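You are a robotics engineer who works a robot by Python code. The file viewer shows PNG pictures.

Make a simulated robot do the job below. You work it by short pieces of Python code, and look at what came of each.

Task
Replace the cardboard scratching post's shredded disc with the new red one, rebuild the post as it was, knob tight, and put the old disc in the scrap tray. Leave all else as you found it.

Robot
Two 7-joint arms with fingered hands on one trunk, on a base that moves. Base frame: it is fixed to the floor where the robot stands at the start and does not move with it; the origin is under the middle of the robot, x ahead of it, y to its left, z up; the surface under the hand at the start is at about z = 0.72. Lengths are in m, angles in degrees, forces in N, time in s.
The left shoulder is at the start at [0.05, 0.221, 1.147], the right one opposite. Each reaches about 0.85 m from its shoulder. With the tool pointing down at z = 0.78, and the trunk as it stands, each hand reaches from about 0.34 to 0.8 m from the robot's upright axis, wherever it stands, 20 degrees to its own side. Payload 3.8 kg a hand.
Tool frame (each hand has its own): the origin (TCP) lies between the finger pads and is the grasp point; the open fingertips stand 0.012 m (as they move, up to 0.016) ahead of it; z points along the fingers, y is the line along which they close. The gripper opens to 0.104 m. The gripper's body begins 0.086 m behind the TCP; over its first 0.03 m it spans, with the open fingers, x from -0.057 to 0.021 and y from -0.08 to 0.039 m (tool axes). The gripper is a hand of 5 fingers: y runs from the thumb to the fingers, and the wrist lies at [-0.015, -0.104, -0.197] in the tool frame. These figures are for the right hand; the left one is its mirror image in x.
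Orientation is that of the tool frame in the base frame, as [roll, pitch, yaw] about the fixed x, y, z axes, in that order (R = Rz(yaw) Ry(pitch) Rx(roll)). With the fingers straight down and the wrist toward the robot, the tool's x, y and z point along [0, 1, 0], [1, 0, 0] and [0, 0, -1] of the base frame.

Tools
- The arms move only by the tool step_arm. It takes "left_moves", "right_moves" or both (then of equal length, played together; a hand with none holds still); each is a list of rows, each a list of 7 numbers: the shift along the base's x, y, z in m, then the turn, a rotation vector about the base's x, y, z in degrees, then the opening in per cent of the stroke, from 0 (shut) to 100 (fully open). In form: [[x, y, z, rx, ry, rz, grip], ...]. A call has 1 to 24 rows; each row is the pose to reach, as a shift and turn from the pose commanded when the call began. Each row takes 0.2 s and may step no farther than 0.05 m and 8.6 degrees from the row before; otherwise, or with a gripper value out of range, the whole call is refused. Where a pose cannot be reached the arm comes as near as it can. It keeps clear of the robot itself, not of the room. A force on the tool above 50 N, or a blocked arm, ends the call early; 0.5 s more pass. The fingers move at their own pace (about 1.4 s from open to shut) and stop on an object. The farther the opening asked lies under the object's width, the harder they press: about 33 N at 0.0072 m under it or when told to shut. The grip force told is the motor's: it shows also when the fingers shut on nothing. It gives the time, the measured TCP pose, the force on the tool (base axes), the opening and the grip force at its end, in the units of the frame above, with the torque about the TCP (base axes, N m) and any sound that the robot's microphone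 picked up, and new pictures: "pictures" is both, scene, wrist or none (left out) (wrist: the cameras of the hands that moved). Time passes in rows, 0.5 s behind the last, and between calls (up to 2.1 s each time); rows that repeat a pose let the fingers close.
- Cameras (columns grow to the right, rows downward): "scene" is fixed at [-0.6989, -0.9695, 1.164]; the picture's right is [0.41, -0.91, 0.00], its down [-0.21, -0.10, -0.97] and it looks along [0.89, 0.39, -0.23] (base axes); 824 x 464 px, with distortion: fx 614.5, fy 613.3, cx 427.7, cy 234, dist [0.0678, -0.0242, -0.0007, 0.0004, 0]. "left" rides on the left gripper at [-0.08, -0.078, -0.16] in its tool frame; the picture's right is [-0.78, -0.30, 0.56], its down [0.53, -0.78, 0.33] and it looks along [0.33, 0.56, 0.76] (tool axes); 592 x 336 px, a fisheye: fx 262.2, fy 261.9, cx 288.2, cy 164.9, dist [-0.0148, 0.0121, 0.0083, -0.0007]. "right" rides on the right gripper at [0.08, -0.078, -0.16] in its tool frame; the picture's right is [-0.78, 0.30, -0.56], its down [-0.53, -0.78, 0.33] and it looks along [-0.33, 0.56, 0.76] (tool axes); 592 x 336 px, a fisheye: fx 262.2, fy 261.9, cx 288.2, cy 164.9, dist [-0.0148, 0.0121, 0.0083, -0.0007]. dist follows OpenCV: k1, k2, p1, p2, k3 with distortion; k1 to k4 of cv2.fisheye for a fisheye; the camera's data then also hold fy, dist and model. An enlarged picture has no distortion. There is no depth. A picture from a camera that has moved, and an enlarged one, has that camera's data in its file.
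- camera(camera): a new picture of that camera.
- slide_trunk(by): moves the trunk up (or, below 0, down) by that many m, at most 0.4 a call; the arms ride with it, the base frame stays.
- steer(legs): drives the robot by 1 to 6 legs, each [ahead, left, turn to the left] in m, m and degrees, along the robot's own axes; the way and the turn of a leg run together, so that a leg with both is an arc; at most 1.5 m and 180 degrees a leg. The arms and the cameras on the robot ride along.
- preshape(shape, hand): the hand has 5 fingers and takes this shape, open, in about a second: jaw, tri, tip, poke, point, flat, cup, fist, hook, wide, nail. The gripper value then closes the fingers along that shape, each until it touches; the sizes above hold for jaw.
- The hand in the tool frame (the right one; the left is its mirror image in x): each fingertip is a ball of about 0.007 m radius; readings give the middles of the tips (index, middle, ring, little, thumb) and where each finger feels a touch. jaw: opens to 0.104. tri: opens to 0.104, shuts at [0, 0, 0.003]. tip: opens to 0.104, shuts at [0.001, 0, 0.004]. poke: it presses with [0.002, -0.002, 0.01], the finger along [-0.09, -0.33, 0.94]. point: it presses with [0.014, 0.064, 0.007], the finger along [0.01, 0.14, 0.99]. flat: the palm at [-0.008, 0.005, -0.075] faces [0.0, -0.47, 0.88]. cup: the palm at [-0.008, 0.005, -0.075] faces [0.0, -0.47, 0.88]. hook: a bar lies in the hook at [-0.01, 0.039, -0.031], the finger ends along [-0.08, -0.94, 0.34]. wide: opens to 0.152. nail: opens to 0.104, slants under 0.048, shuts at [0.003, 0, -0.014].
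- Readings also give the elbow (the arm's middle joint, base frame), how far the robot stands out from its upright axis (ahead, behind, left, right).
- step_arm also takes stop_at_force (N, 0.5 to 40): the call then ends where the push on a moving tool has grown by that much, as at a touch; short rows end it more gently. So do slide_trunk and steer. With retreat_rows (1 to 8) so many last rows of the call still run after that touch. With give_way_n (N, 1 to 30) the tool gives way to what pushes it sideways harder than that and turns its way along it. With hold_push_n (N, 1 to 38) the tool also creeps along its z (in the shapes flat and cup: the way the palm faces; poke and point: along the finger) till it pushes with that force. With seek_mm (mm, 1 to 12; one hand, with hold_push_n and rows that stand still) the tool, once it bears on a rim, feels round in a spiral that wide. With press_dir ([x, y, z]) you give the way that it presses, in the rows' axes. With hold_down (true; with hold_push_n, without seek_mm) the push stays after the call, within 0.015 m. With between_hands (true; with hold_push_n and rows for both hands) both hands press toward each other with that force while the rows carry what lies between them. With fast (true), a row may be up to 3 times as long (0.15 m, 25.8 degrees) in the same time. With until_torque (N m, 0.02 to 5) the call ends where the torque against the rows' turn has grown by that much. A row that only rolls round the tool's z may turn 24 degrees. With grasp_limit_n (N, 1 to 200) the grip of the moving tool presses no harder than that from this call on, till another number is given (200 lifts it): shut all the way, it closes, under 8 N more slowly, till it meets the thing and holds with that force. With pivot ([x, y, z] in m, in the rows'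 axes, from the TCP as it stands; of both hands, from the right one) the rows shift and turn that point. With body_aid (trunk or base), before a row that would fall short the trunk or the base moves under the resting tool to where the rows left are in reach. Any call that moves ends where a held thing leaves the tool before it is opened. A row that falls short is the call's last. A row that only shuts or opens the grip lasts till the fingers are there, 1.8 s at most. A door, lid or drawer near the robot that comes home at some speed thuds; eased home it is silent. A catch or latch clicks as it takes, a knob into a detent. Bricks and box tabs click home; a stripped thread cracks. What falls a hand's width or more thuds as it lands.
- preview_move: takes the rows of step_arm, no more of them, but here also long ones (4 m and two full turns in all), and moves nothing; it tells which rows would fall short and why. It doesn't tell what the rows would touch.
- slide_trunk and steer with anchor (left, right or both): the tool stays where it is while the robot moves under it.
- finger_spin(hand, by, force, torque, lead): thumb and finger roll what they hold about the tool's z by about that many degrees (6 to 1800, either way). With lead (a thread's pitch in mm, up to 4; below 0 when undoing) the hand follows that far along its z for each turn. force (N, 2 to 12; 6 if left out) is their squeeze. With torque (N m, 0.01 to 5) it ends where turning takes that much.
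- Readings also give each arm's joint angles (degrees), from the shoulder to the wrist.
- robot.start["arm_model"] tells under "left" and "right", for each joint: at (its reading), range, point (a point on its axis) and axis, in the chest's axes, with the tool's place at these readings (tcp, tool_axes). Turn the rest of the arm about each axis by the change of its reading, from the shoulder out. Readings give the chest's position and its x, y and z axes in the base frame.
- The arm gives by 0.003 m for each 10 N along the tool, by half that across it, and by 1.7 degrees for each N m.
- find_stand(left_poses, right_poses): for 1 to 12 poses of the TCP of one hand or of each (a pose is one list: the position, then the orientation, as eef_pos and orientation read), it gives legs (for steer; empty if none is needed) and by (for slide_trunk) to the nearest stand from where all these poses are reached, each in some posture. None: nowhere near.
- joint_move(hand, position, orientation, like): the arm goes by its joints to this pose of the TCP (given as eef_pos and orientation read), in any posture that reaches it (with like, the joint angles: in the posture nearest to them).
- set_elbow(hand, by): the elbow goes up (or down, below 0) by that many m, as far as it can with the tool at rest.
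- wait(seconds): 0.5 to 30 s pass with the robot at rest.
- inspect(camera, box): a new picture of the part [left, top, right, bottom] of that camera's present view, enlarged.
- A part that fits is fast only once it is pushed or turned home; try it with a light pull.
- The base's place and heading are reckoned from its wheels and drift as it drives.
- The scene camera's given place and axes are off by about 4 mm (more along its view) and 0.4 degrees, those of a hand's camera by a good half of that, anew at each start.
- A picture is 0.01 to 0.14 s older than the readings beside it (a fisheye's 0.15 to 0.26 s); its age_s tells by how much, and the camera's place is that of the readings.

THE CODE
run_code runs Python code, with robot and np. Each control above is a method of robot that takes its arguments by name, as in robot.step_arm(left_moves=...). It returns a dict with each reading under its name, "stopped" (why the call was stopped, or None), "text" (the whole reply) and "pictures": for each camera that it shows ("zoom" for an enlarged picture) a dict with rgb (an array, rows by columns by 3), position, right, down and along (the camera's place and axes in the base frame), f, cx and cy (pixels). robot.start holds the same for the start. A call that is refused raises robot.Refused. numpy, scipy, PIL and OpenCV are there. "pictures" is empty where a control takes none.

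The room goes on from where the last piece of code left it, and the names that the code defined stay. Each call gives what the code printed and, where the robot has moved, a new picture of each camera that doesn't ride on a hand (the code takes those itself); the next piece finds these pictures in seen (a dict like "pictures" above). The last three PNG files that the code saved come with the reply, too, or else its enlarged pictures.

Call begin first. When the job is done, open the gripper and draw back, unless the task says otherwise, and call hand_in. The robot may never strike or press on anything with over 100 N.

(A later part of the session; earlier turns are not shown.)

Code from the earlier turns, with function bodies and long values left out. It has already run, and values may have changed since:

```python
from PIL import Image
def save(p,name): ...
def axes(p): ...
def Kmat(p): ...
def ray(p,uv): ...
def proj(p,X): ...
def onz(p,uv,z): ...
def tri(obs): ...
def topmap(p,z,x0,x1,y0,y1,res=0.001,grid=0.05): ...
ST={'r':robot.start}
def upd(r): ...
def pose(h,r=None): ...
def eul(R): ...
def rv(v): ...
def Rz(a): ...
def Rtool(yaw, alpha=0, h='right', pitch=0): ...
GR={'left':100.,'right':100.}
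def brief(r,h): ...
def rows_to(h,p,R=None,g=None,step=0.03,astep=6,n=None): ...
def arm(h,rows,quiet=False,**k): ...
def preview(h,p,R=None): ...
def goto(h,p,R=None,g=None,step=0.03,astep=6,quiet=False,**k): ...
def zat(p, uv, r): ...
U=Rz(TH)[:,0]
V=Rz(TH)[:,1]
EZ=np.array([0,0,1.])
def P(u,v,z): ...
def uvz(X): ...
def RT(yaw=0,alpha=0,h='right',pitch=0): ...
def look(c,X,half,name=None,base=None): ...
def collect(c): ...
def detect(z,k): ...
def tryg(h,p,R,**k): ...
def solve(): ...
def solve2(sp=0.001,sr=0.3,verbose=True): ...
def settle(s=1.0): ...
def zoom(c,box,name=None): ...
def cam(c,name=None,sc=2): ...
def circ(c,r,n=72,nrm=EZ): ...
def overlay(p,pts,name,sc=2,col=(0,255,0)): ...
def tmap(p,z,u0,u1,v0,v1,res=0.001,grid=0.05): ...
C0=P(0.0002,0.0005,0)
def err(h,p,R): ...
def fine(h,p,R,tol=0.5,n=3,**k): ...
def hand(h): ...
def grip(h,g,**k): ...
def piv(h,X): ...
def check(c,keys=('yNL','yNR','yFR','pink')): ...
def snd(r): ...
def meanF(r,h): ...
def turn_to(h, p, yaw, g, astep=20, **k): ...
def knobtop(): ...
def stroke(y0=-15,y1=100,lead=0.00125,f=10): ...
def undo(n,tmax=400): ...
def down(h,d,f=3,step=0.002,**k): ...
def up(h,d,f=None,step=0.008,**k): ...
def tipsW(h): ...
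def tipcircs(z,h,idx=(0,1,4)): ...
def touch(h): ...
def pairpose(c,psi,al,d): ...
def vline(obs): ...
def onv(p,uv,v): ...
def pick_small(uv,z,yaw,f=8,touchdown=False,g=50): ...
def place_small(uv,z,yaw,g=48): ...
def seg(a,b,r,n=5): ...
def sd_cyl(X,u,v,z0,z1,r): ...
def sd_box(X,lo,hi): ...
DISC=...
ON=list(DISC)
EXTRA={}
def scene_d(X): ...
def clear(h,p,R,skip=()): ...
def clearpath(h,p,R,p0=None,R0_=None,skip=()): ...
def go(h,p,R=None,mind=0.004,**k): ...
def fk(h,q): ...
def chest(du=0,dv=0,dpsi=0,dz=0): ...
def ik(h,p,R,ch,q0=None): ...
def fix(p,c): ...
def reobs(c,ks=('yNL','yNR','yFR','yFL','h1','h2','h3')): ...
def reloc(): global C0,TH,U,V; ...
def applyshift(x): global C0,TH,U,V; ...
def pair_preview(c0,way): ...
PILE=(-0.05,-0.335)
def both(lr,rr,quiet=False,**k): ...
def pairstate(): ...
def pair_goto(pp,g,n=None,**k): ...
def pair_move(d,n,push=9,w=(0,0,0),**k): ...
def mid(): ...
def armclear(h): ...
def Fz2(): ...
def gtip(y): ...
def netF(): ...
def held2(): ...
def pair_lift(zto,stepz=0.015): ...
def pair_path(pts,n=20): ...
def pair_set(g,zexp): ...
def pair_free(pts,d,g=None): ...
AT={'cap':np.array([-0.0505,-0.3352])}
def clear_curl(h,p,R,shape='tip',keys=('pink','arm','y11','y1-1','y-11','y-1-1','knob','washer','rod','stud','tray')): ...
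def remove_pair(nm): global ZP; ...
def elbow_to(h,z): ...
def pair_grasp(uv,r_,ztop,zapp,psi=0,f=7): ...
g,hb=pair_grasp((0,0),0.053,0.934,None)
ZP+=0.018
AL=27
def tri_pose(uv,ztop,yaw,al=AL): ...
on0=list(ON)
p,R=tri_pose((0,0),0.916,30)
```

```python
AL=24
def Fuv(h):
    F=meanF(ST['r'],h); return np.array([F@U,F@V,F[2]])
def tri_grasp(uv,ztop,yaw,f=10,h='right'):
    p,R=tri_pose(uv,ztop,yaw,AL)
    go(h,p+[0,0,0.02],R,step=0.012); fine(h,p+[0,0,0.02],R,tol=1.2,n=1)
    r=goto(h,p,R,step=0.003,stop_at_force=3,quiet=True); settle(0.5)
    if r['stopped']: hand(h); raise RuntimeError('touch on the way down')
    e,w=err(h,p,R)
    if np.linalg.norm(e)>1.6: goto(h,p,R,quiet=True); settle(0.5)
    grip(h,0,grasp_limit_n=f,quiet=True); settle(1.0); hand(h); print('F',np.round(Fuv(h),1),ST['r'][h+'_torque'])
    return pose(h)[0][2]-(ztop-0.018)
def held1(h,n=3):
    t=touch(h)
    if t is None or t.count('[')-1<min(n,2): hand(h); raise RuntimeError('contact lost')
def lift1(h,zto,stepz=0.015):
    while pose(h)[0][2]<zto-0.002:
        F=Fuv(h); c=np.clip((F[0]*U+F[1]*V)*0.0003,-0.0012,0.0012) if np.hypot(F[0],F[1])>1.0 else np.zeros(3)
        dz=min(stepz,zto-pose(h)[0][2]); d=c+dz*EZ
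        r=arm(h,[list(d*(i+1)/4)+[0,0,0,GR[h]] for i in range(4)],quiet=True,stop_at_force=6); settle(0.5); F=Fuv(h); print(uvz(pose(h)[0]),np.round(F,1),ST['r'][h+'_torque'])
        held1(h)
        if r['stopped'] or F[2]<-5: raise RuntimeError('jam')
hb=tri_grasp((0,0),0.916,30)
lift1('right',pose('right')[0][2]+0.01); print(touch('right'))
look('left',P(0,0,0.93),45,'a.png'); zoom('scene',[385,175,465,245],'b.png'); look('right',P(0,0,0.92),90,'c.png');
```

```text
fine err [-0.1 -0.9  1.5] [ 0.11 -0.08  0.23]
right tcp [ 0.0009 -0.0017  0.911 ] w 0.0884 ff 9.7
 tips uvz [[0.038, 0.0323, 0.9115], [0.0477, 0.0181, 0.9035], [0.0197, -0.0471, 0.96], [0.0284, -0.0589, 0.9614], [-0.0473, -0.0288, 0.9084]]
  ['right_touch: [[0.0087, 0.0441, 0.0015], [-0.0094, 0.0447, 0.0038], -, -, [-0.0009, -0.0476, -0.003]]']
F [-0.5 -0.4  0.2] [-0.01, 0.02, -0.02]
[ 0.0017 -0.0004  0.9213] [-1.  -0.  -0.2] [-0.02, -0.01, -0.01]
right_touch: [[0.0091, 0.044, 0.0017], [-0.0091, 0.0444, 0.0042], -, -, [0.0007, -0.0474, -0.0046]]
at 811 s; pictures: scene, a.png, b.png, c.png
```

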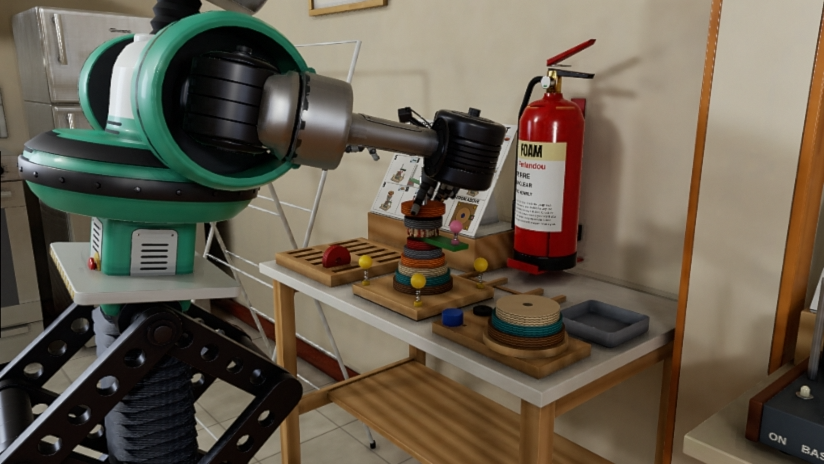

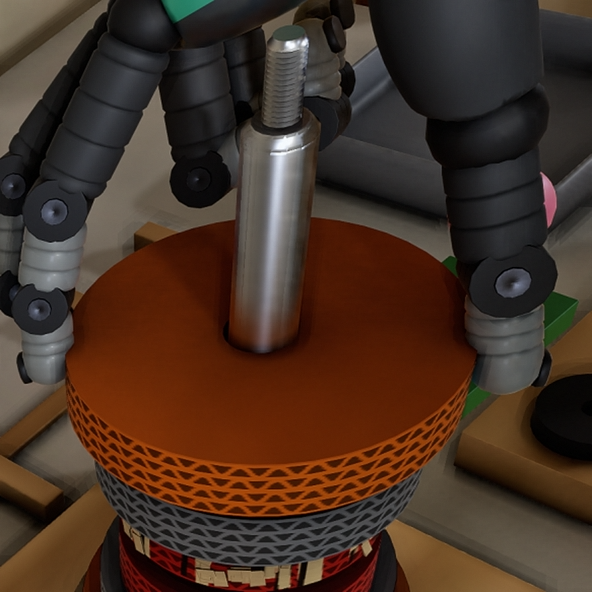

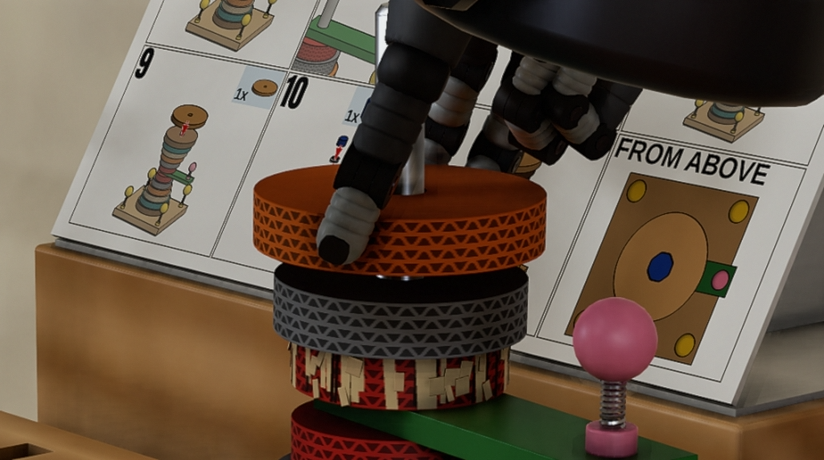

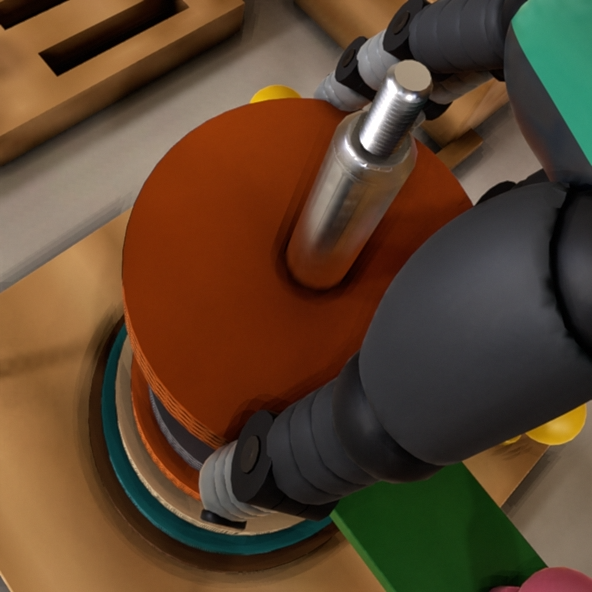

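```python
def set1(h,zexp,g=100,tol=0.004):
    r=down(h,0.016,f=2.5,step=0.0015,quiet=True); settle(0.5); z=pose(h)[0][2]; print('touch z',z,'expected',zexp,np.round(Fuv(h),1),touch(h))
    for i in range(3):
        if Fuv(h)[2]>0.5: break
        arm(h,[[0,0,-0.001,0,0,0,GR[h]]],quiet=True); settle(0.5); z=pose(h)[0][2]; print('  ',z,np.round(Fuv(h),1))
    if abs(z-zexp)>tol: raise RuntimeError('touch height')
    p,R=pose(h); at=uvz(p+0.0016*np.cross(EZ,R[:,1]))
    grip(h,g,quiet=True); settle(0.4); up(h,0.04,quiet=True); return at
def to_pile(nm,uv,hb):
    global ZP
    go('right',P(-0.03,-0.17,1.04),RT(12,AL),step=0.02); held1('right')
    p,R=tri_pose(uv,ZP+0.018,0,AL); p[2]=ZP+hb
    go('right',p+[0,0,0.09],R,step=0.02); go('right',p+[0,0,0.01],R,step=0.012); fine('right',p+[0,0,0.01],R,tol=1.2,n=1); held1('right')
    AT[nm]=set1('right',ZP+hb-0.001); ZP+=0.018; EXTRA['pile']=(*PILE,0.74,ZP,0.06); print(AT[nm])
lift1('right',1.04); ON.remove('orange')
to_pile('orange',(PILE[0]+0.006,PILE[1]),hb)
settle(0.5); cam('right','a.png'); look('scene',P(*PILE,0.80),50,'b.png');
```

```text
[0.0016 0.0012 0.9371] [-1.5  0.1 -0.7] [-0.01, 0.0, -0.01]
[0.0018 0.0003 0.9519] [-1.  -0.1 -0.5] [-0.01, 0.0, -0.02]
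[ 0.0027 -0.0011  0.9678] [0.2 0.1 0.1] [0.0, 0.0, -0.04]
[ 0.0026 -0.0006  0.9809] [-0.   0.1 -0.2] [0.01, -0.01, -0.01]
[ 0.0013 -0.0021  0.9964] [ 1.   0.2 -0.1] [0.01, -0.01, 0.02]
[ 0.0002 -0.0017  1.0119] [ 0.2  0.1 -0.3] [0.0, 0.02, 0.02]
[ 0.002  -0.0011  1.0277] [ 0.4 -0.1  0.3] [-0.02, -0.03, 0.02]
[ 0.0017 -0.0003  1.0393] [ 0.   0.4 -0.1] [0.0, 0.06, 0.01]
fine err [-0.1  0.1  0.2] [-0.22  0.    0.33]
right t 841.5 stop: stopped in row 11 (right hand): the force on the tool changed by as much as was asked; the commanded pose now lies on the row's line, as far along as the tool got p [0.2898, -0.7241, 0.8212] o [-179.9, -24.1, 65.2] F [0.2, -0.1, 0.5] T [-0.04, 0.03, -0.01] w 0.0868 ff 10.1
    right_touch: [[0.0086, 0.0446, 0.0015], [-0.0082, 0.0441, 0.0043], -, -, [0.001, -0.0493, -0.0037]] | right joints allow a turn about the tool's z of: [160.0, -10.0] | stopped in row 11 (right hand): the force on the tool changed by as much as was asked; the commanded pose now lies on the row's line, as far along as the tool got
touch z 0.8211 expected 0.8225 [-0.5  0.3  1.8] right_touch: [[0.009, 0.044, 0.0021], [-0.0084, 0.0443, 0.004], -, -, [0.0017, -0.0493, -0.0043]]
Traceback (most recent call last):
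  File "code62", line 17, in <module>
    to_pile('orange',(PILE[0]+0.006,PILE[1]),hb)
    ~~~~~~~^^^^^^^^^^^^^^^^^^^^^^^^^^^^^^^^^^^^^
  File "code62", line 15, in to_pile
    AT[nm]=set1('right',ZP+hb-0.001); ZP+=0.018; EXTRA['pile']=(*PILE,0.74,ZP,0.06); print(AT[nm])
           ~~~~^^^^^^^^^^^^^^^^^^^^^
  File "code62", line 9, in set1
    grip(h,g,quiet=True); settle(0.4); up(h,0.04,quiet=True); return at
                          ~~~~~~^^^^^
  File "code12", line 2, in settle
    def settle(s=1.0): return upd(robot.wait(seconds=s))
                                  ~~~~~~~~~~^^^^^^^^^^^
Refused: 0.4 is not a number from 0.5 to 30
at 848 s; pictures: scene
```

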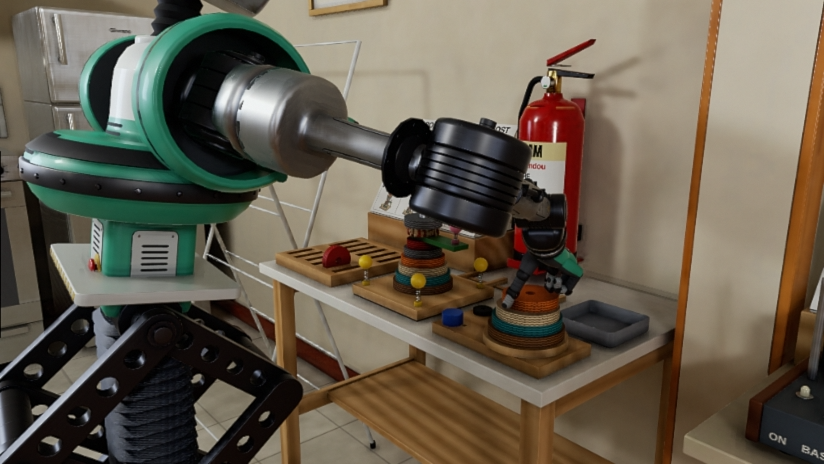

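```python
def settle(s=1.0): return upd(robot.wait(seconds=max(0.5,s)))
settle(0.5); p,R=pose('right'); AT['orange']=uvz(p+0.0016*np.cross(EZ,R[:,1])); print(AT,hb)
up('right',0.04,quiet=True); ZP=0.827; EXTRA['pile']=(*PILE,0.74,ZP,0.06)
look('scene',P(*PILE,0.80),50,'a.png')
go('right',P(-0.04,-0.25,1.0),RT(5,AL)); go('right',P(0,0,1.05),RT(30,AL)); elbow_to('right',1.13)
hb=tri_grasp((0,0),0.898,30)
lift1('right',1.04,0.02); ON.remove('grey')
to_pile('grey',(PILE[0]+0.012,PILE[1]),hb)
settle(0.5); cam('left','c.png'); look('scene',P(*PILE,0.80),50,'b.png'); check('scene')
```

```text
{'cap': array([-0.0505, -0.3352]), 'brown': array([-0.0509, -0.3351,  0.7706]), 'teal': array([-0.0503, -0.3341,  0.7877]), 'beige': array([-0.0498, -0.335 ,  0.8052]), 'orange': array([-0.0446, -0.3352,  0.8211])} 0.013000000000000012
fine err [-0.8  0.7 -0.4] [ 0.11 -0.08 -0.07]
right tcp [ 0.0008 -0.0003  0.8941] w 0.0759 ff 10.1
 tips uvz [[0.0345, 0.0308, 0.8945], [0.0431, 0.0159, 0.887], [0.0195, -0.0465, 0.9439], [0.0261, -0.0556, 0.9427], [-0.0409, -0.0231, 0.8913]]
  ['right_touch: [[0.008, 0.0394, 0.0045], [-0.0075, 0.0392, 0.0042], -, -, [-0.0008, -0.0413, 0.0021]]']
F [-0.   0.2  0.5] [0.0, -0.01, 0.01]
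[-0.     -0.0014  0.9119] [-0.2  0.1 -0.3] [-0.02, 0.0, -0.03]
[ 0.0008 -0.0029  0.9321] [-0.2  1.   0.3] [-0.02, -0.01, 0.04]
[ 0.0004 -0.0026  0.9535] [ 0.4  0.1 -0.7] [-0.02, 0.0, -0.03]
[-0.0001 -0.0007  0.9729] [ 0.  -0.4 -0.2] [-0.01, 0.05, -0.01]
[-0.0005 -0.0028  0.9909] [ 0.1 -0.2  0.3] [0.02, -0.01, -0.01]
[ 0.0007 -0.0014  1.0135] [-0.2  0.  -0.2] [-0.02, 0.01, -0.02]
[ 0.0016 -0.0014  1.033 ] [-0.2  0.2  0.4] [-0.01, -0.01, -0.01]
[ 0.0001 -0.0018  1.0383] [-0.3 -0.  -0.4] [0.04, 0.0, 0.0]
fine err [1.4 0.1 2.4] [0.04 0.08 0.11]
right t 895.0 stop: stopped in row 10 (right hand): the force on the tool changed by as much as was asked; the commanded pose now lies on the row's line, as far along as the tool got p [0.2944, -0.7255, 0.838] o [179.9, -24.0, 65.5] F [-0.1, -0.2, 1.6] T [-0.01, -0.06, 0.02] w 0.0734 ff 10.1
    right_touch: [[0.0084, 0.0391, 0.0042], [-0.0082, 0.0396, 0.0041], -, -, [0.0004, -0.0405, 0.0027]] | right joints allow a turn about the tool's z of: [170.0, -10.0] | stopped in row 10 (right hand): the force on the tool changed by as much as was asked; the commanded pose now lies on the row's line, as far along as the tool got
touch z 0.8379 expected 0.8401 [0.1 0.3 1.2] right_touch: [[0.0077, 0.0388, 0.0036], [-0.0079, 0.04, 0.0043], -, -, [-0.0003, -0.0409, 0.002]]
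[-0.0393 -0.335   0.8379]
  scene yNL off mm [-0.1  0.1  0.1]
  scene yNR off mm [-0.   0.   0.1]
  scene yFR off mm [-0.1  0.2  0. ]
at 906 s; pictures: scene, a.png, c.png, b.png
```

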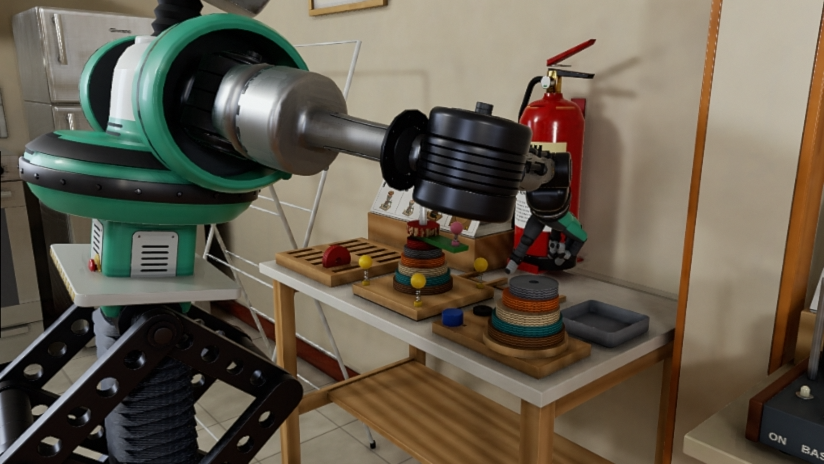

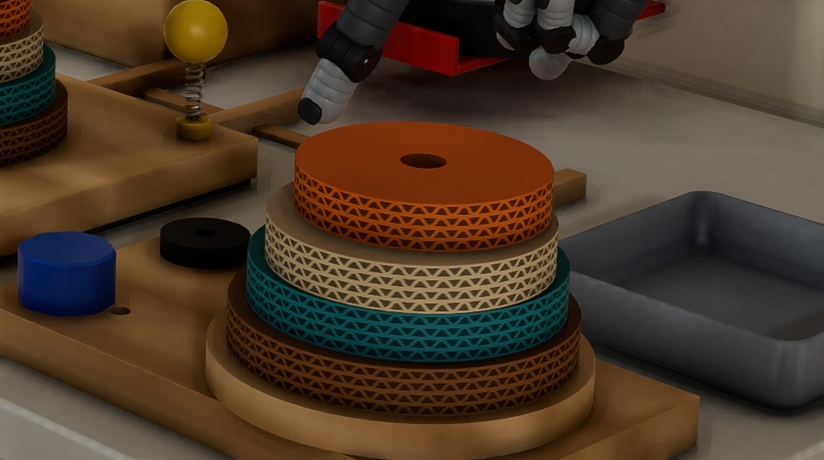

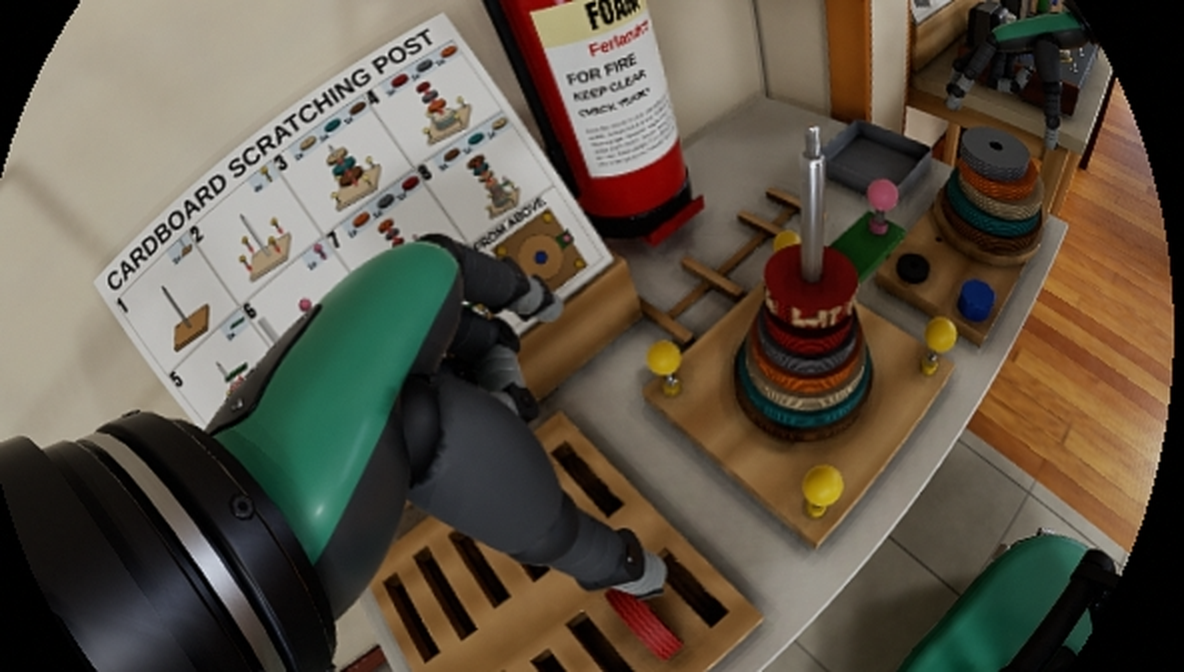

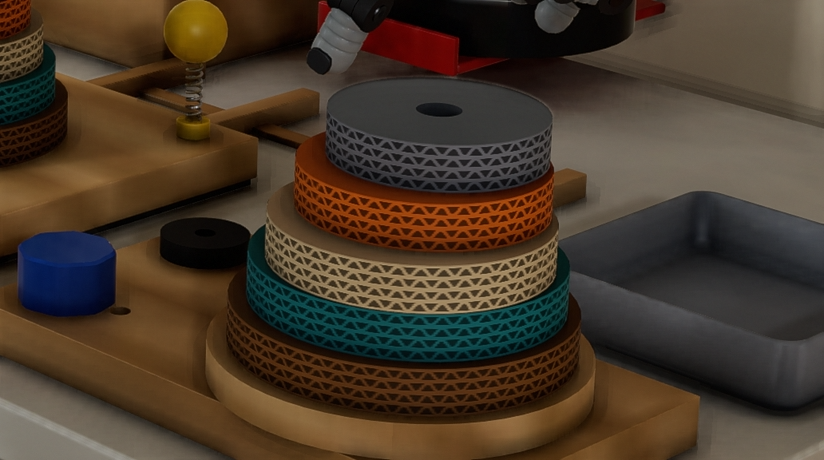

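```python
ZP=0.8435; EXTRA['pile']=(*PILE,0.74,0.81,0.071); EXTRA['pile2']=(-0.042,PILE[1],0.74,ZP,0.047)
go('right',P(0.0,-0.26,0.97),RT(20,10)); settle(0.8)
Rb=cam('right'); Lb=cam('left'); Sb=cam('scene')
Image.fromarray(tmap(Rb,0.72,-0.05,0.25,-0.46,-0.08,0.0004,0.02)).save('a.png')
Image.fromarray(tmap(Rb,0.75,-0.05,0.25,-0.46,-0.08,0.0004,0.02)).save('b.png')
for yaw in (30,45,60):
    p,R=tri_pose((0.07,-0.20),0.738,yaw,AL); print(yaw,clear('right',p,R),clear_curl('right',p,R,'tri',keys=('tray','pile','pile2','y1-1','board','washer')),int(ik('right',p,R,chest())[1]), clear('right',P(0.07,-0.20,0.733),RT(yaw)))
```

```text
30 (0.017, 'pile2', 'wrist') (0.0287, 'tray') 35 (0.037, 'pile2', 'wrist')
45 (0.04, 'pile2', 'wrist') (0.0373, 'tray') -11 (0.0373, 'pile2', 'wrist')
60 (0.0402, 'tray', 'thumbbase') (0.0492, 'tray') -34 (0.0402, 'pile', 'thumbbase')
at 911 s; pictures: scene, a.png, b.png
```

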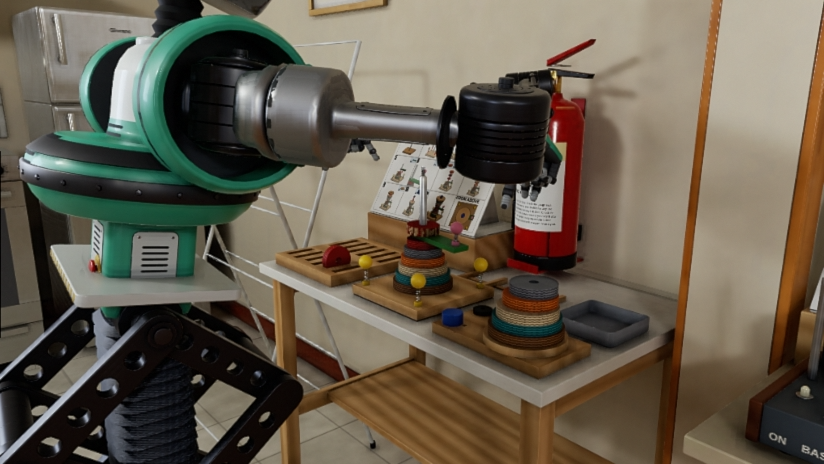

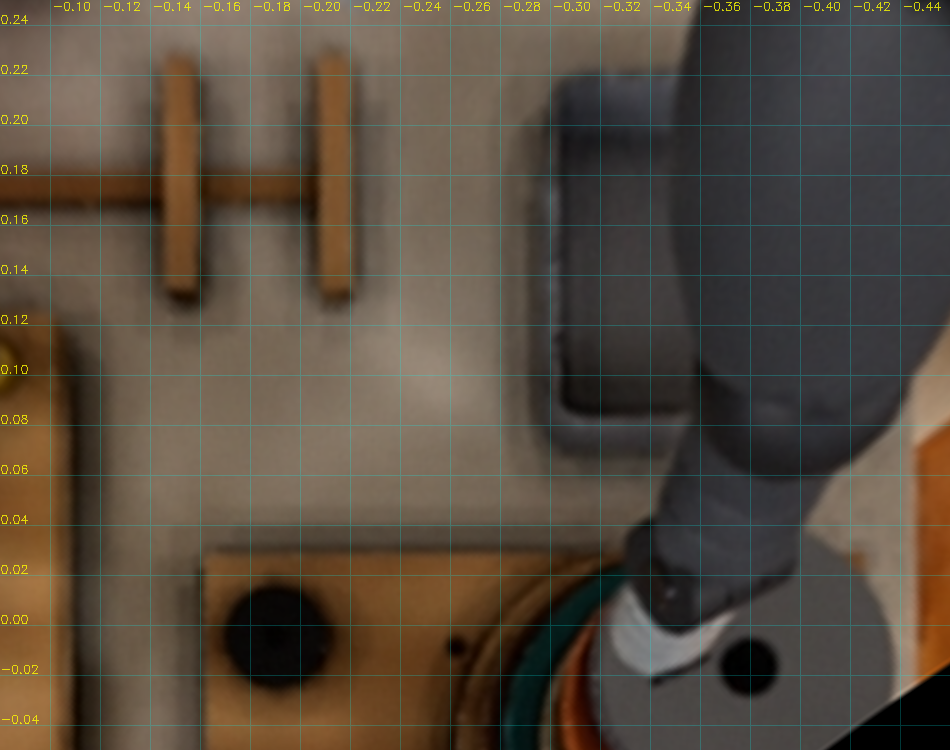

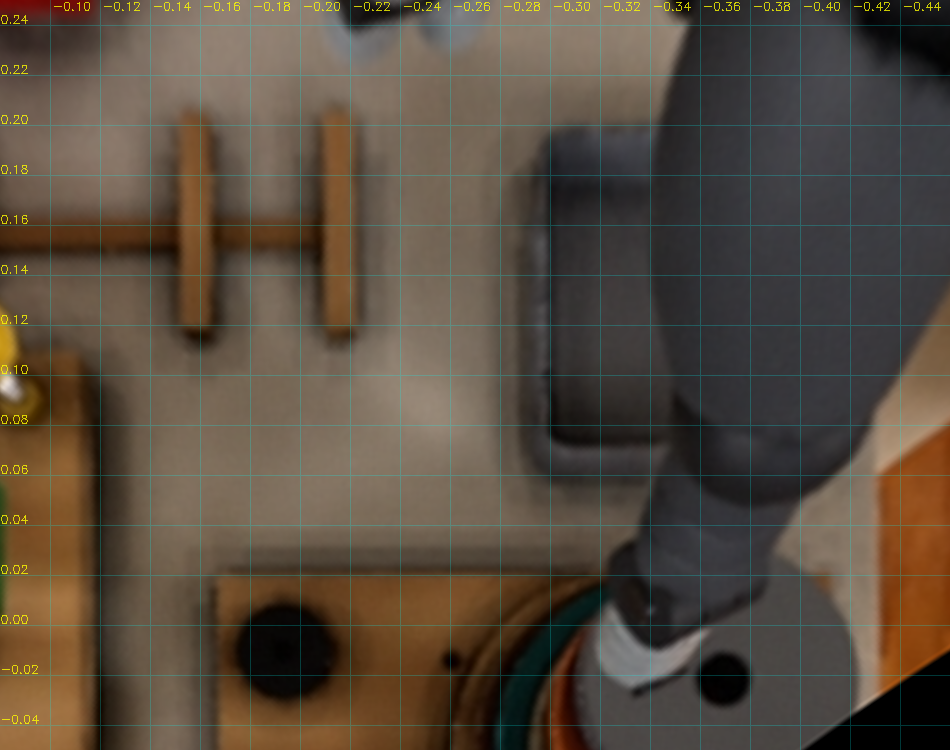

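```python
go('right',P(-0.06,-0.22,1.02),RT(25,20))
upd(robot.preshape(shape='tri',hand='left')); GR['left']=100
go('left',P(-0.02,0.31,0.93),RT(-15,0,'left')); settle(0.8)
Lb=cam('left','c.png'); Rb=cam('right'); Sb=cam('scene')
ZL=look('left',P(-0.0,0.25,0.75),110,'a.png',Lb); ZS=look('scene',P(-0.057,0.25,0.76),45,'b.png',Sb)
```

```text
at 920 s; pictures: scene, c.png, a.png, b.png
```

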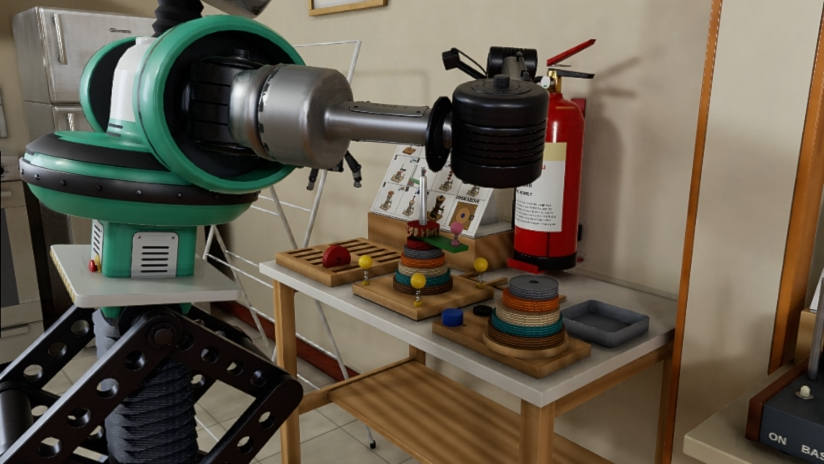

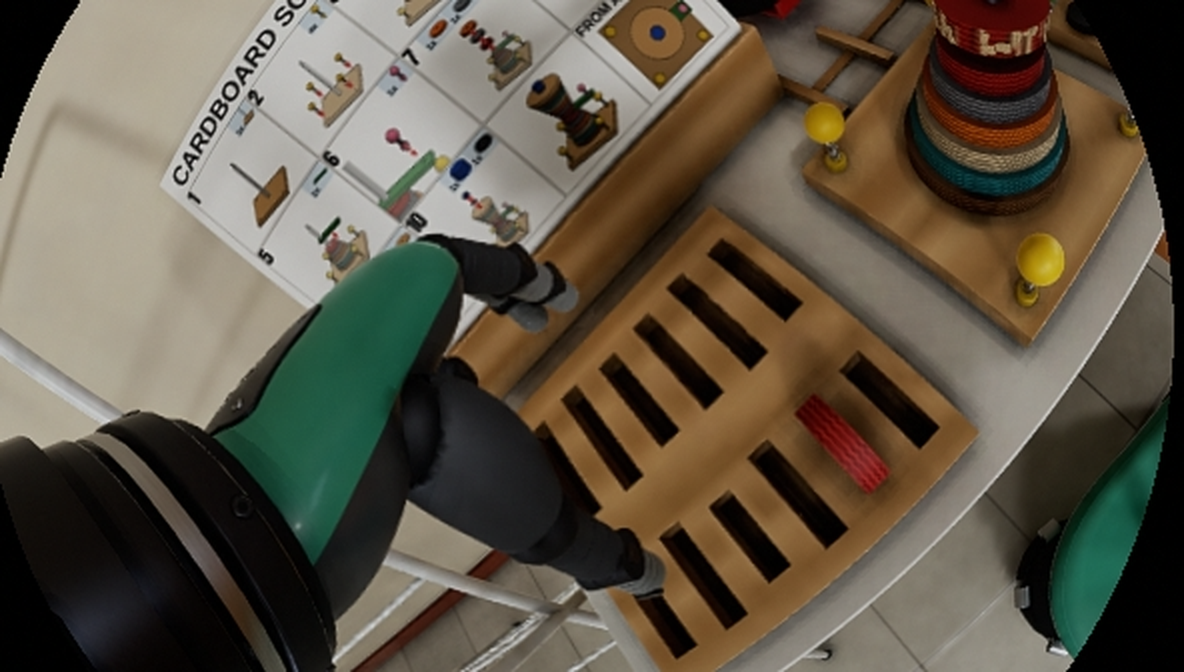

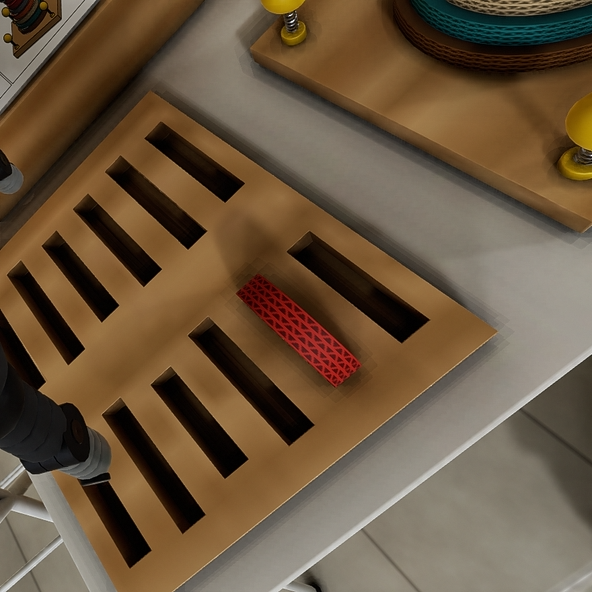

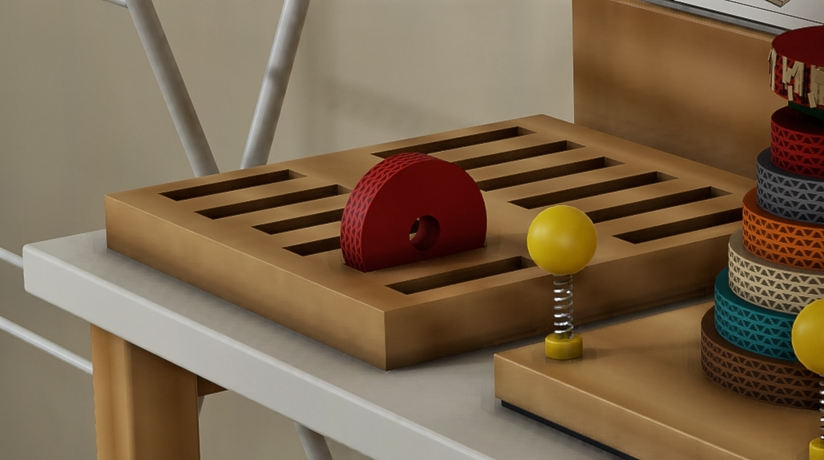

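```python
for a,b in [((498,331),(385,310)),((401,342),(404,294)),((429,320),(385,285.5)),((292,445),(301,255))]:
    X,e=tri([(ZL,a),(ZS,b)]); print(uvz(X),np.round(e,4))
def onv3(p,uv,v):
    d=ray(p,uv); o=p['position']; return o+d*(v-(o-C0)@V)/(d@V)
ZR_=0.7475
Image.fromarray(tmap(ZL,ZR_,-0.13,0.17,0.17,0.40,0.0004,0.02)).save('a.png')
hc=onv3(ZS,(424.5,233),0.2415); print(uvz(hc))
RC=P(uvz(hc)[0],0.2505,hc[2])
cs=[circ(RC+s*0.009*V,r_,60,V) for s in (-1,1) for r_ in (0.035,)]+[circ(RC-0.009*V,0.0088,24,V)]
overlay(ZL,cs,'b.png',2); overlay(ZS,cs,'c.png',2)
```

```text
[-0.1209  0.1779  0.7505] [0.0005 0.0005]
[-0.0952  0.2095  0.7449] [0.0043 0.0043]
[-0.1033  0.1969  0.7549] [0.0041 0.0041]
[-0.0998  0.2933  0.7461] [0.005 0.005]
[-0.0577  0.2415  0.7608]
at 920 s; pictures: a.png, b.png, c.png
```

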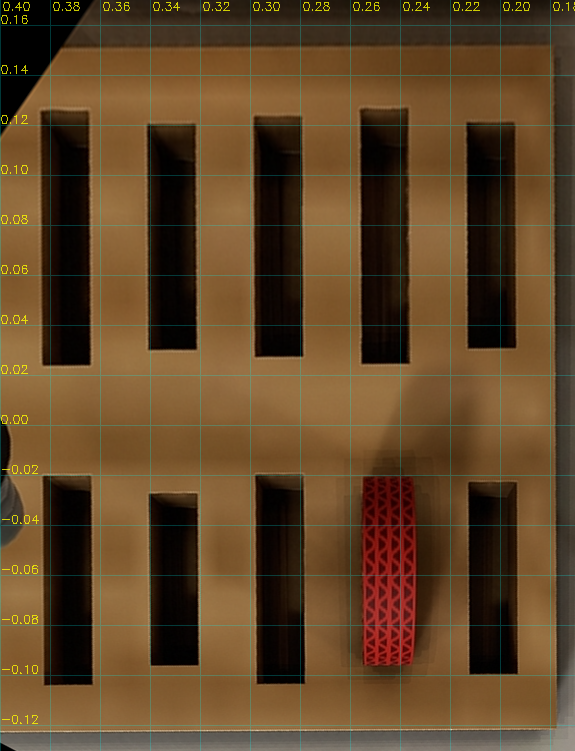

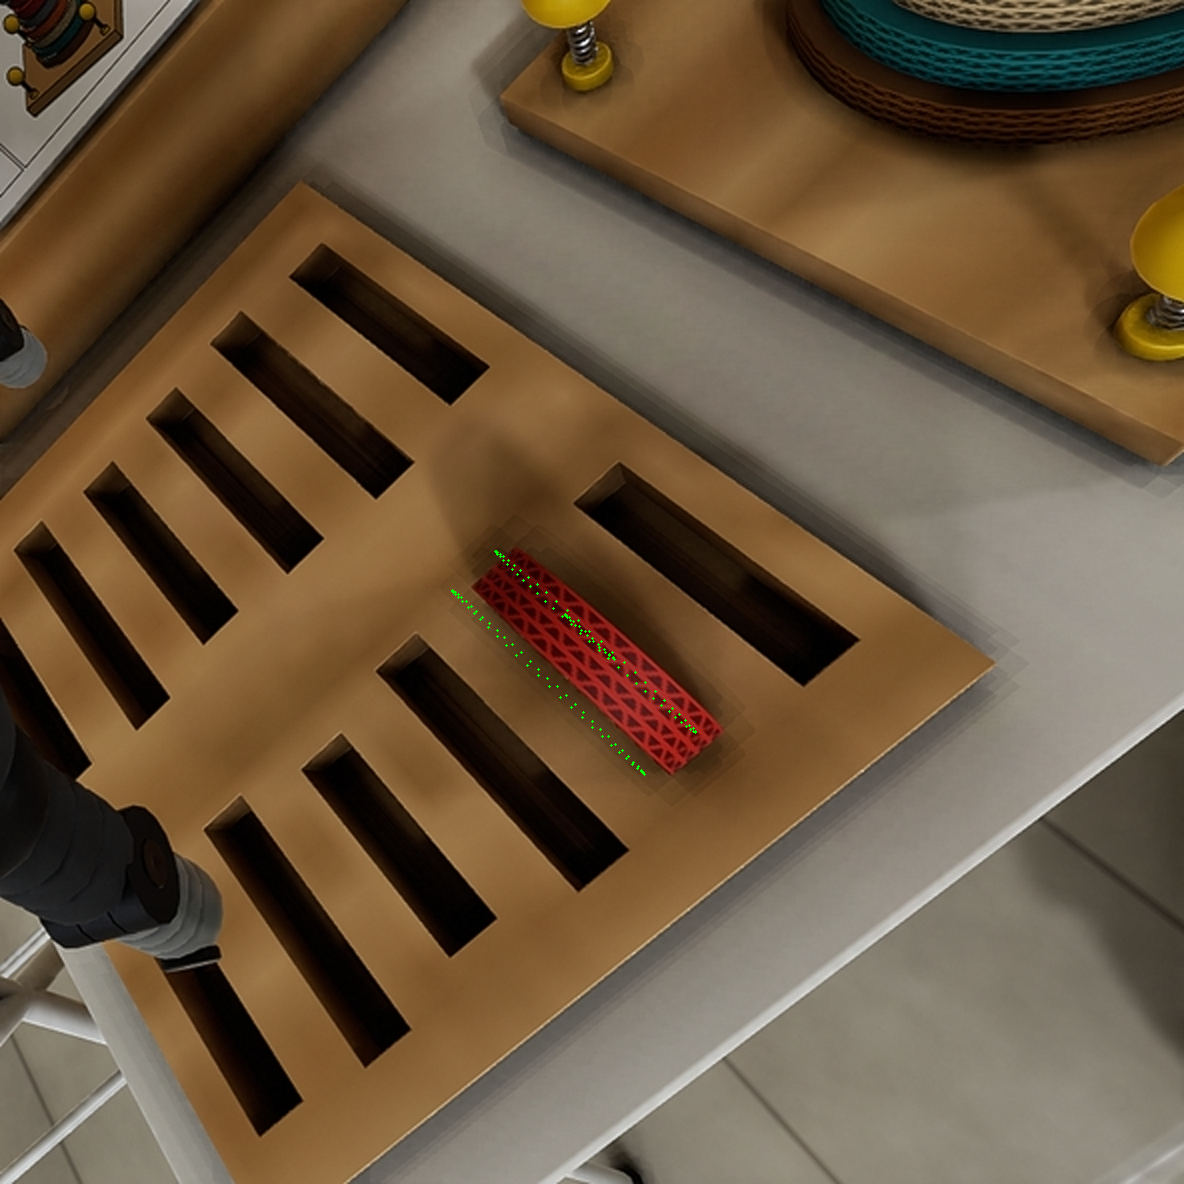

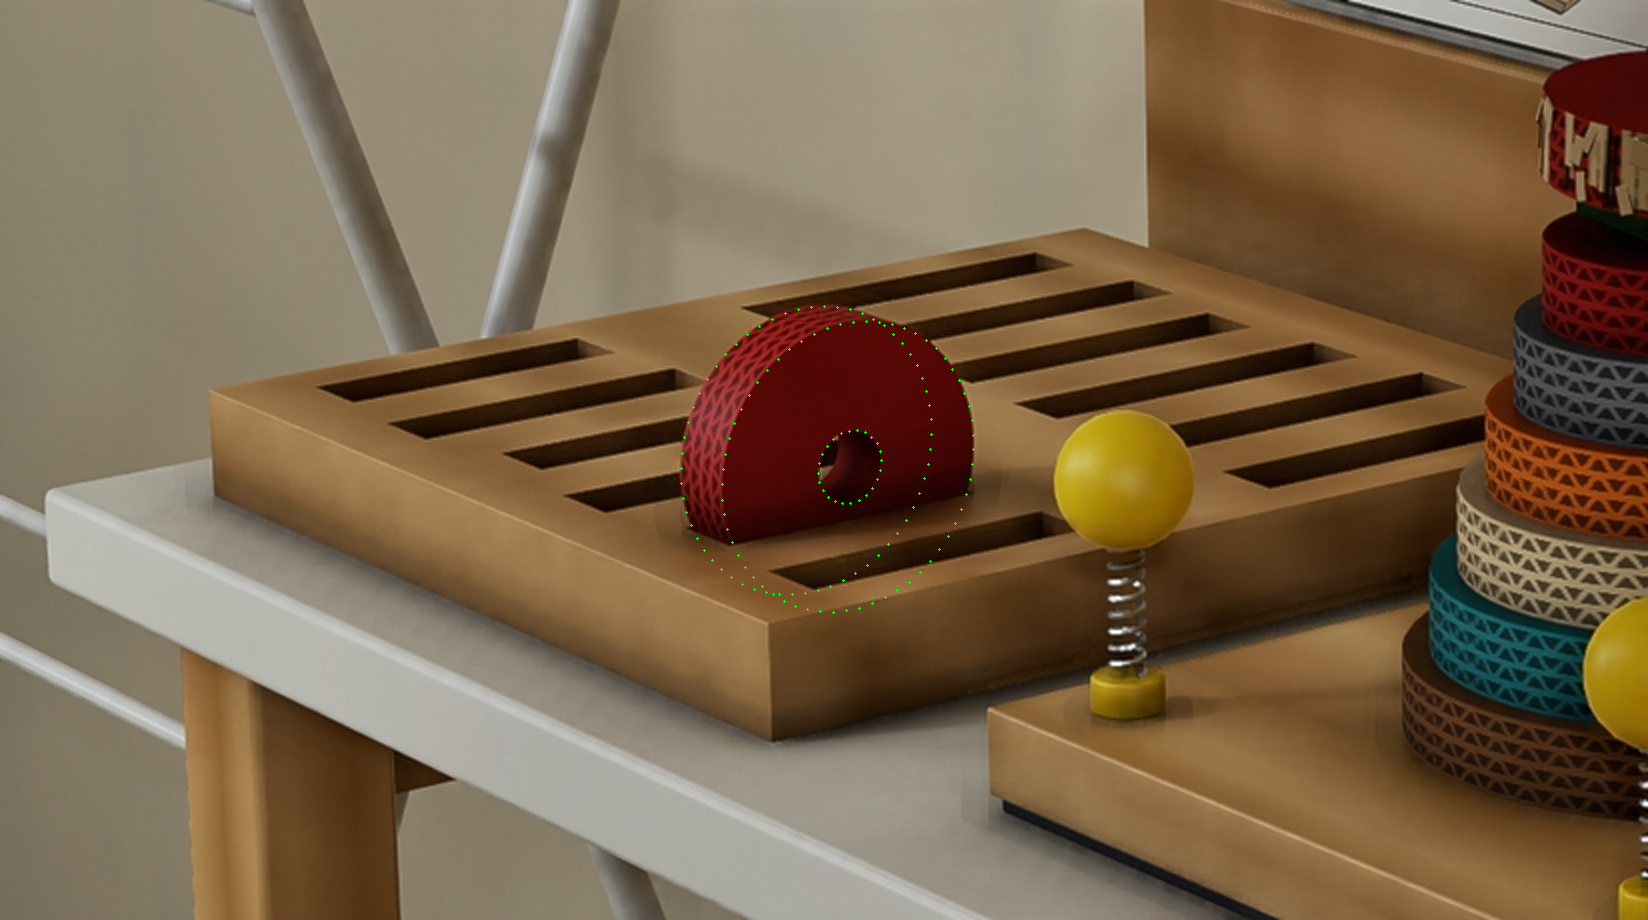

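```python
hc=onv3(ZS,(424.5,233),0.2357); RC=P(uvz(hc)[0],0.2447,hc[2]); print(uvz(RC)); ZRACK=0.7505
EXTRA['newred']=(uvz(RC)[0],0.2447,0.75,0.798,0.035)
def tri_pose(uv,ztop,yaw,al=AL,h='right'):
    R=RT(yaw,al,h); n=Rz(yaw)@V*(1 if h=='right' else -1)
    return P(*uv,ztop-0.0045)-0.0016*n,R
def tri_grasp(uv,ztop,yaw,f=10,h='right',al=None,g=100):
    p,R=tri_pose(uv,ztop,yaw,AL if al is None else al,h)
    go(h,p+[0,0,0.02],R,step=0.012,g=g); fine(h,p+[0,0,0.02],R,tol=1.2,n=1)
    r=goto(h,p,R,step=0.003,stop_at_force=3,quiet=True); settle(0.5)
    if r['stopped']: hand(h); raise RuntimeError('touch on the way down')
    e,w=err(h,p,R)
    if np.linalg.norm(e)>1.6: goto(h,p,R,quiet=True); settle(0.5)
    grip(h,0,grasp_limit_n=f,quiet=True); settle(1.0); hand(h); print('F',np.round(Fuv(h),1),ST['r'][h+'_torque'])
    return pose(h)[0][2]-(ztop-0.018)
p,R=tri_pose((0,0),0.880,-25,AL,'left'); print(clear('left',p,R),clear_curl('left',p,R,'tri'),ik('left',p,R,chest())[1])
go('left',P(-0.02,0.15,1.04),RT(-25,AL,'left')); go('left',P(0,0,1.045),R); elbow_to('left',1.10)
hb=tri_grasp((0,0),0.880,-25,h='left')
lift1('left',pose('left')[0][2]+0.012)
zoom('scene',[385,195,475,265],'a.png'); look('left',P(0,0,0.89),90,'b.png'); check('scene')
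```

```text
[-0.0615  0.2447  0.7627]
(0.0135, 'rod', 'palm') (0.0243, 'rod') 43.657355688721836
left elbow [-0.2792  0.338   1.0992] None [79.9, 53.0, -54.1, 101.0, 86.0, -69.4, 31.8]
fine err [1.9 1.1 1.7] [-0.05  0.35  0.39]
left tcp [0.0011 0.0023 0.8756] w 0.0626 ff 10.3
 tips uvz [[0.0319, -0.0234, 0.8751], [0.0385, -0.0078, 0.8675], [0.0166, 0.0491, 0.924], [0.0207, 0.06, 0.9239], [-0.0374, 0.0186, 0.8725]]
  ['left_touch: [[-0.0079, 0.0337, 0.003], [0.0072, 0.0323, 0.0045], -, -, [0.0001, -0.0351, 0.0029]]']
F [ 0.4  0.1 -0.1] [-0.01, 0.04, 0.02]
[0.0015 0.0019 0.8882] [-0.1  0.4 -0. ] [0.0, 0.01, 0.01]
  scene yNL off mm [-0.  0.  0.]
  scene yNR off mm [-0.   0.   0.1]
  scene yFR off mm [-0.1  0.1  0. ]
  scene pink off mm [ 0.3 -2.7 -7.6]
at 943 s; pictures: scene, a.png, b.png
```

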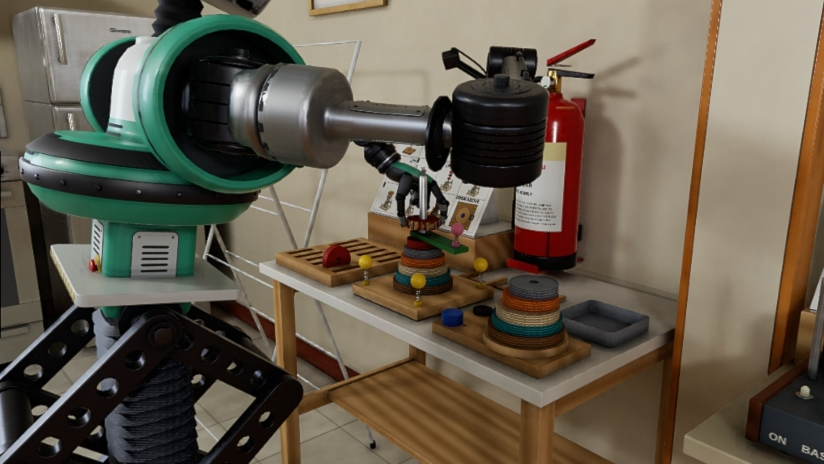

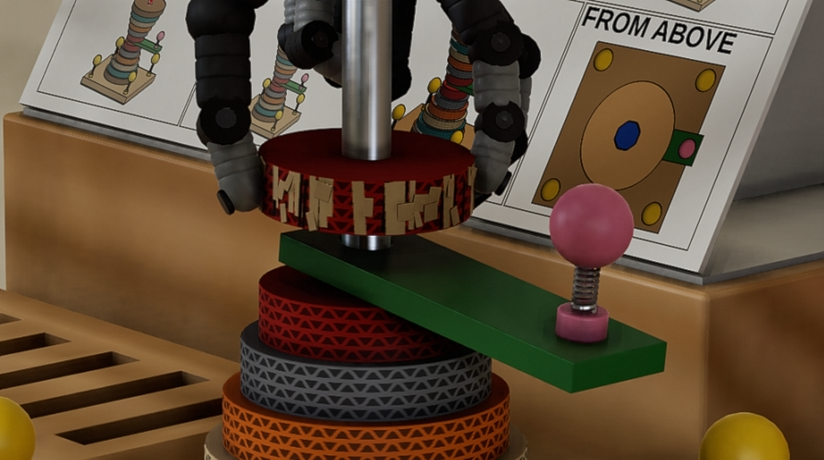

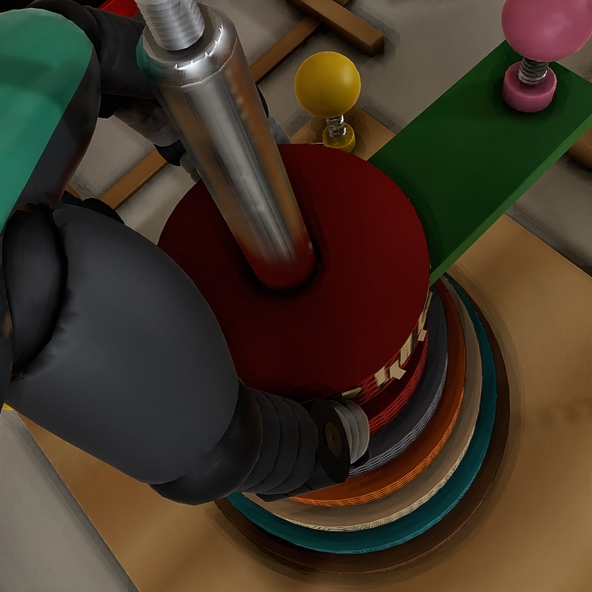

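```python
lift1('left',1.04,0.02); ON.remove('red')
OLD=(0.075,0.266)
go('left',P(0.0,0.14,1.04),RT(-25,AL,'left'),step=0.02)
p,R=tri_pose(OLD,ZRACK+0.018,-25,AL,'left'); p[2]=ZRACK+hb
print(clear('left',p,R),ik('left',p,R,chest())[1])
go('left',p+[0,0,0.12],R,step=0.02); go('left',p+[0,0,0.01],R,step=0.012); fine('left',p+[0,0,0.01],R,tol=1.2,n=1); held1('left')
at=set1('left',ZRACK+hb,g=88); print(at)
EXTRA['old']=(*OLD,0.75,0.769,0.036)
up('left',0.05,quiet=True); settle(0.6); cam('left','a.png'); look('scene',P(0.02,0.26,0.76),50,'b.png');
```

```text
[0.0002 0.0017 0.9094] [-0.1 -0.3  0.1] [0.0, -0.02, -0.01]
[0.0005 0.0019 0.9275] [ 1.2  0.3 -0.5] [0.0, -0.03, -0.01]
[0.0026 0.0011 0.9481] [-0.1 -0.  -0.2] [-0.02, -0.04, -0.01]
[0.0017 0.001  0.967 ] [-0.1  0.3 -0.2] [-0.02, 0.01, 0.03]
[0.0033 0.0021 0.9876] [-0.2  0.1  0. ] [0.0, 0.01, 0.02]
[0.0016 0.0006 1.0081] [-0.2  0.1 -0.9] [0.01, -0.01, 0.0]
[0.0014 0.0017 1.0278] [ 0.4  0.3 -0.3] [-0.02, 0.0, 0.0]
[0.0015 0.0013 1.0414] [-0.  -0.1  0.2] [0.02, -0.01, 0.01]
(0.0414, 'sheet', 'palm') 37.289867683556785
fine err [-0.4  1.8 -2. ] [-0.2  -0.04 -0.15]
left t 973.1 stop: stopped in row 10 (left hand): the force on the tool changed by as much as was asked; the commanded pose now lies on the row's line, as far along as the tool got p [0.648, -0.2239, 0.7639] o [-179.9, 23.9, 40.8] F [-0.6, 0.5, 2.0] T [-0.03, -0.04, 0.01] w 0.0635 ff 10.0
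    left_touch: [[-0.0074, 0.0336, 0.004], [0.0094, 0.0345, 0.0058], -, -, [0.0005, -0.035, 0.0031]] | left joints allow a turn about the tool's z of: [0.0, -110.0] | stopped in row 10 (left hand): the force on the tool changed by as much as was asked; the commanded pose now lies on the row's line, as far along as the tool got
touch z 0.7639 expected 0.7641 [0.1 0.1 2. ] left_touch: [[-0.0075, 0.0344, 0.004], [0.0096, 0.0338, 0.0058], -, -, [0.0012, -0.0347, 0.0031]]
[0.0759 0.2678 0.7639]
at 981 s; pictures: scene, a.png, b.png
```

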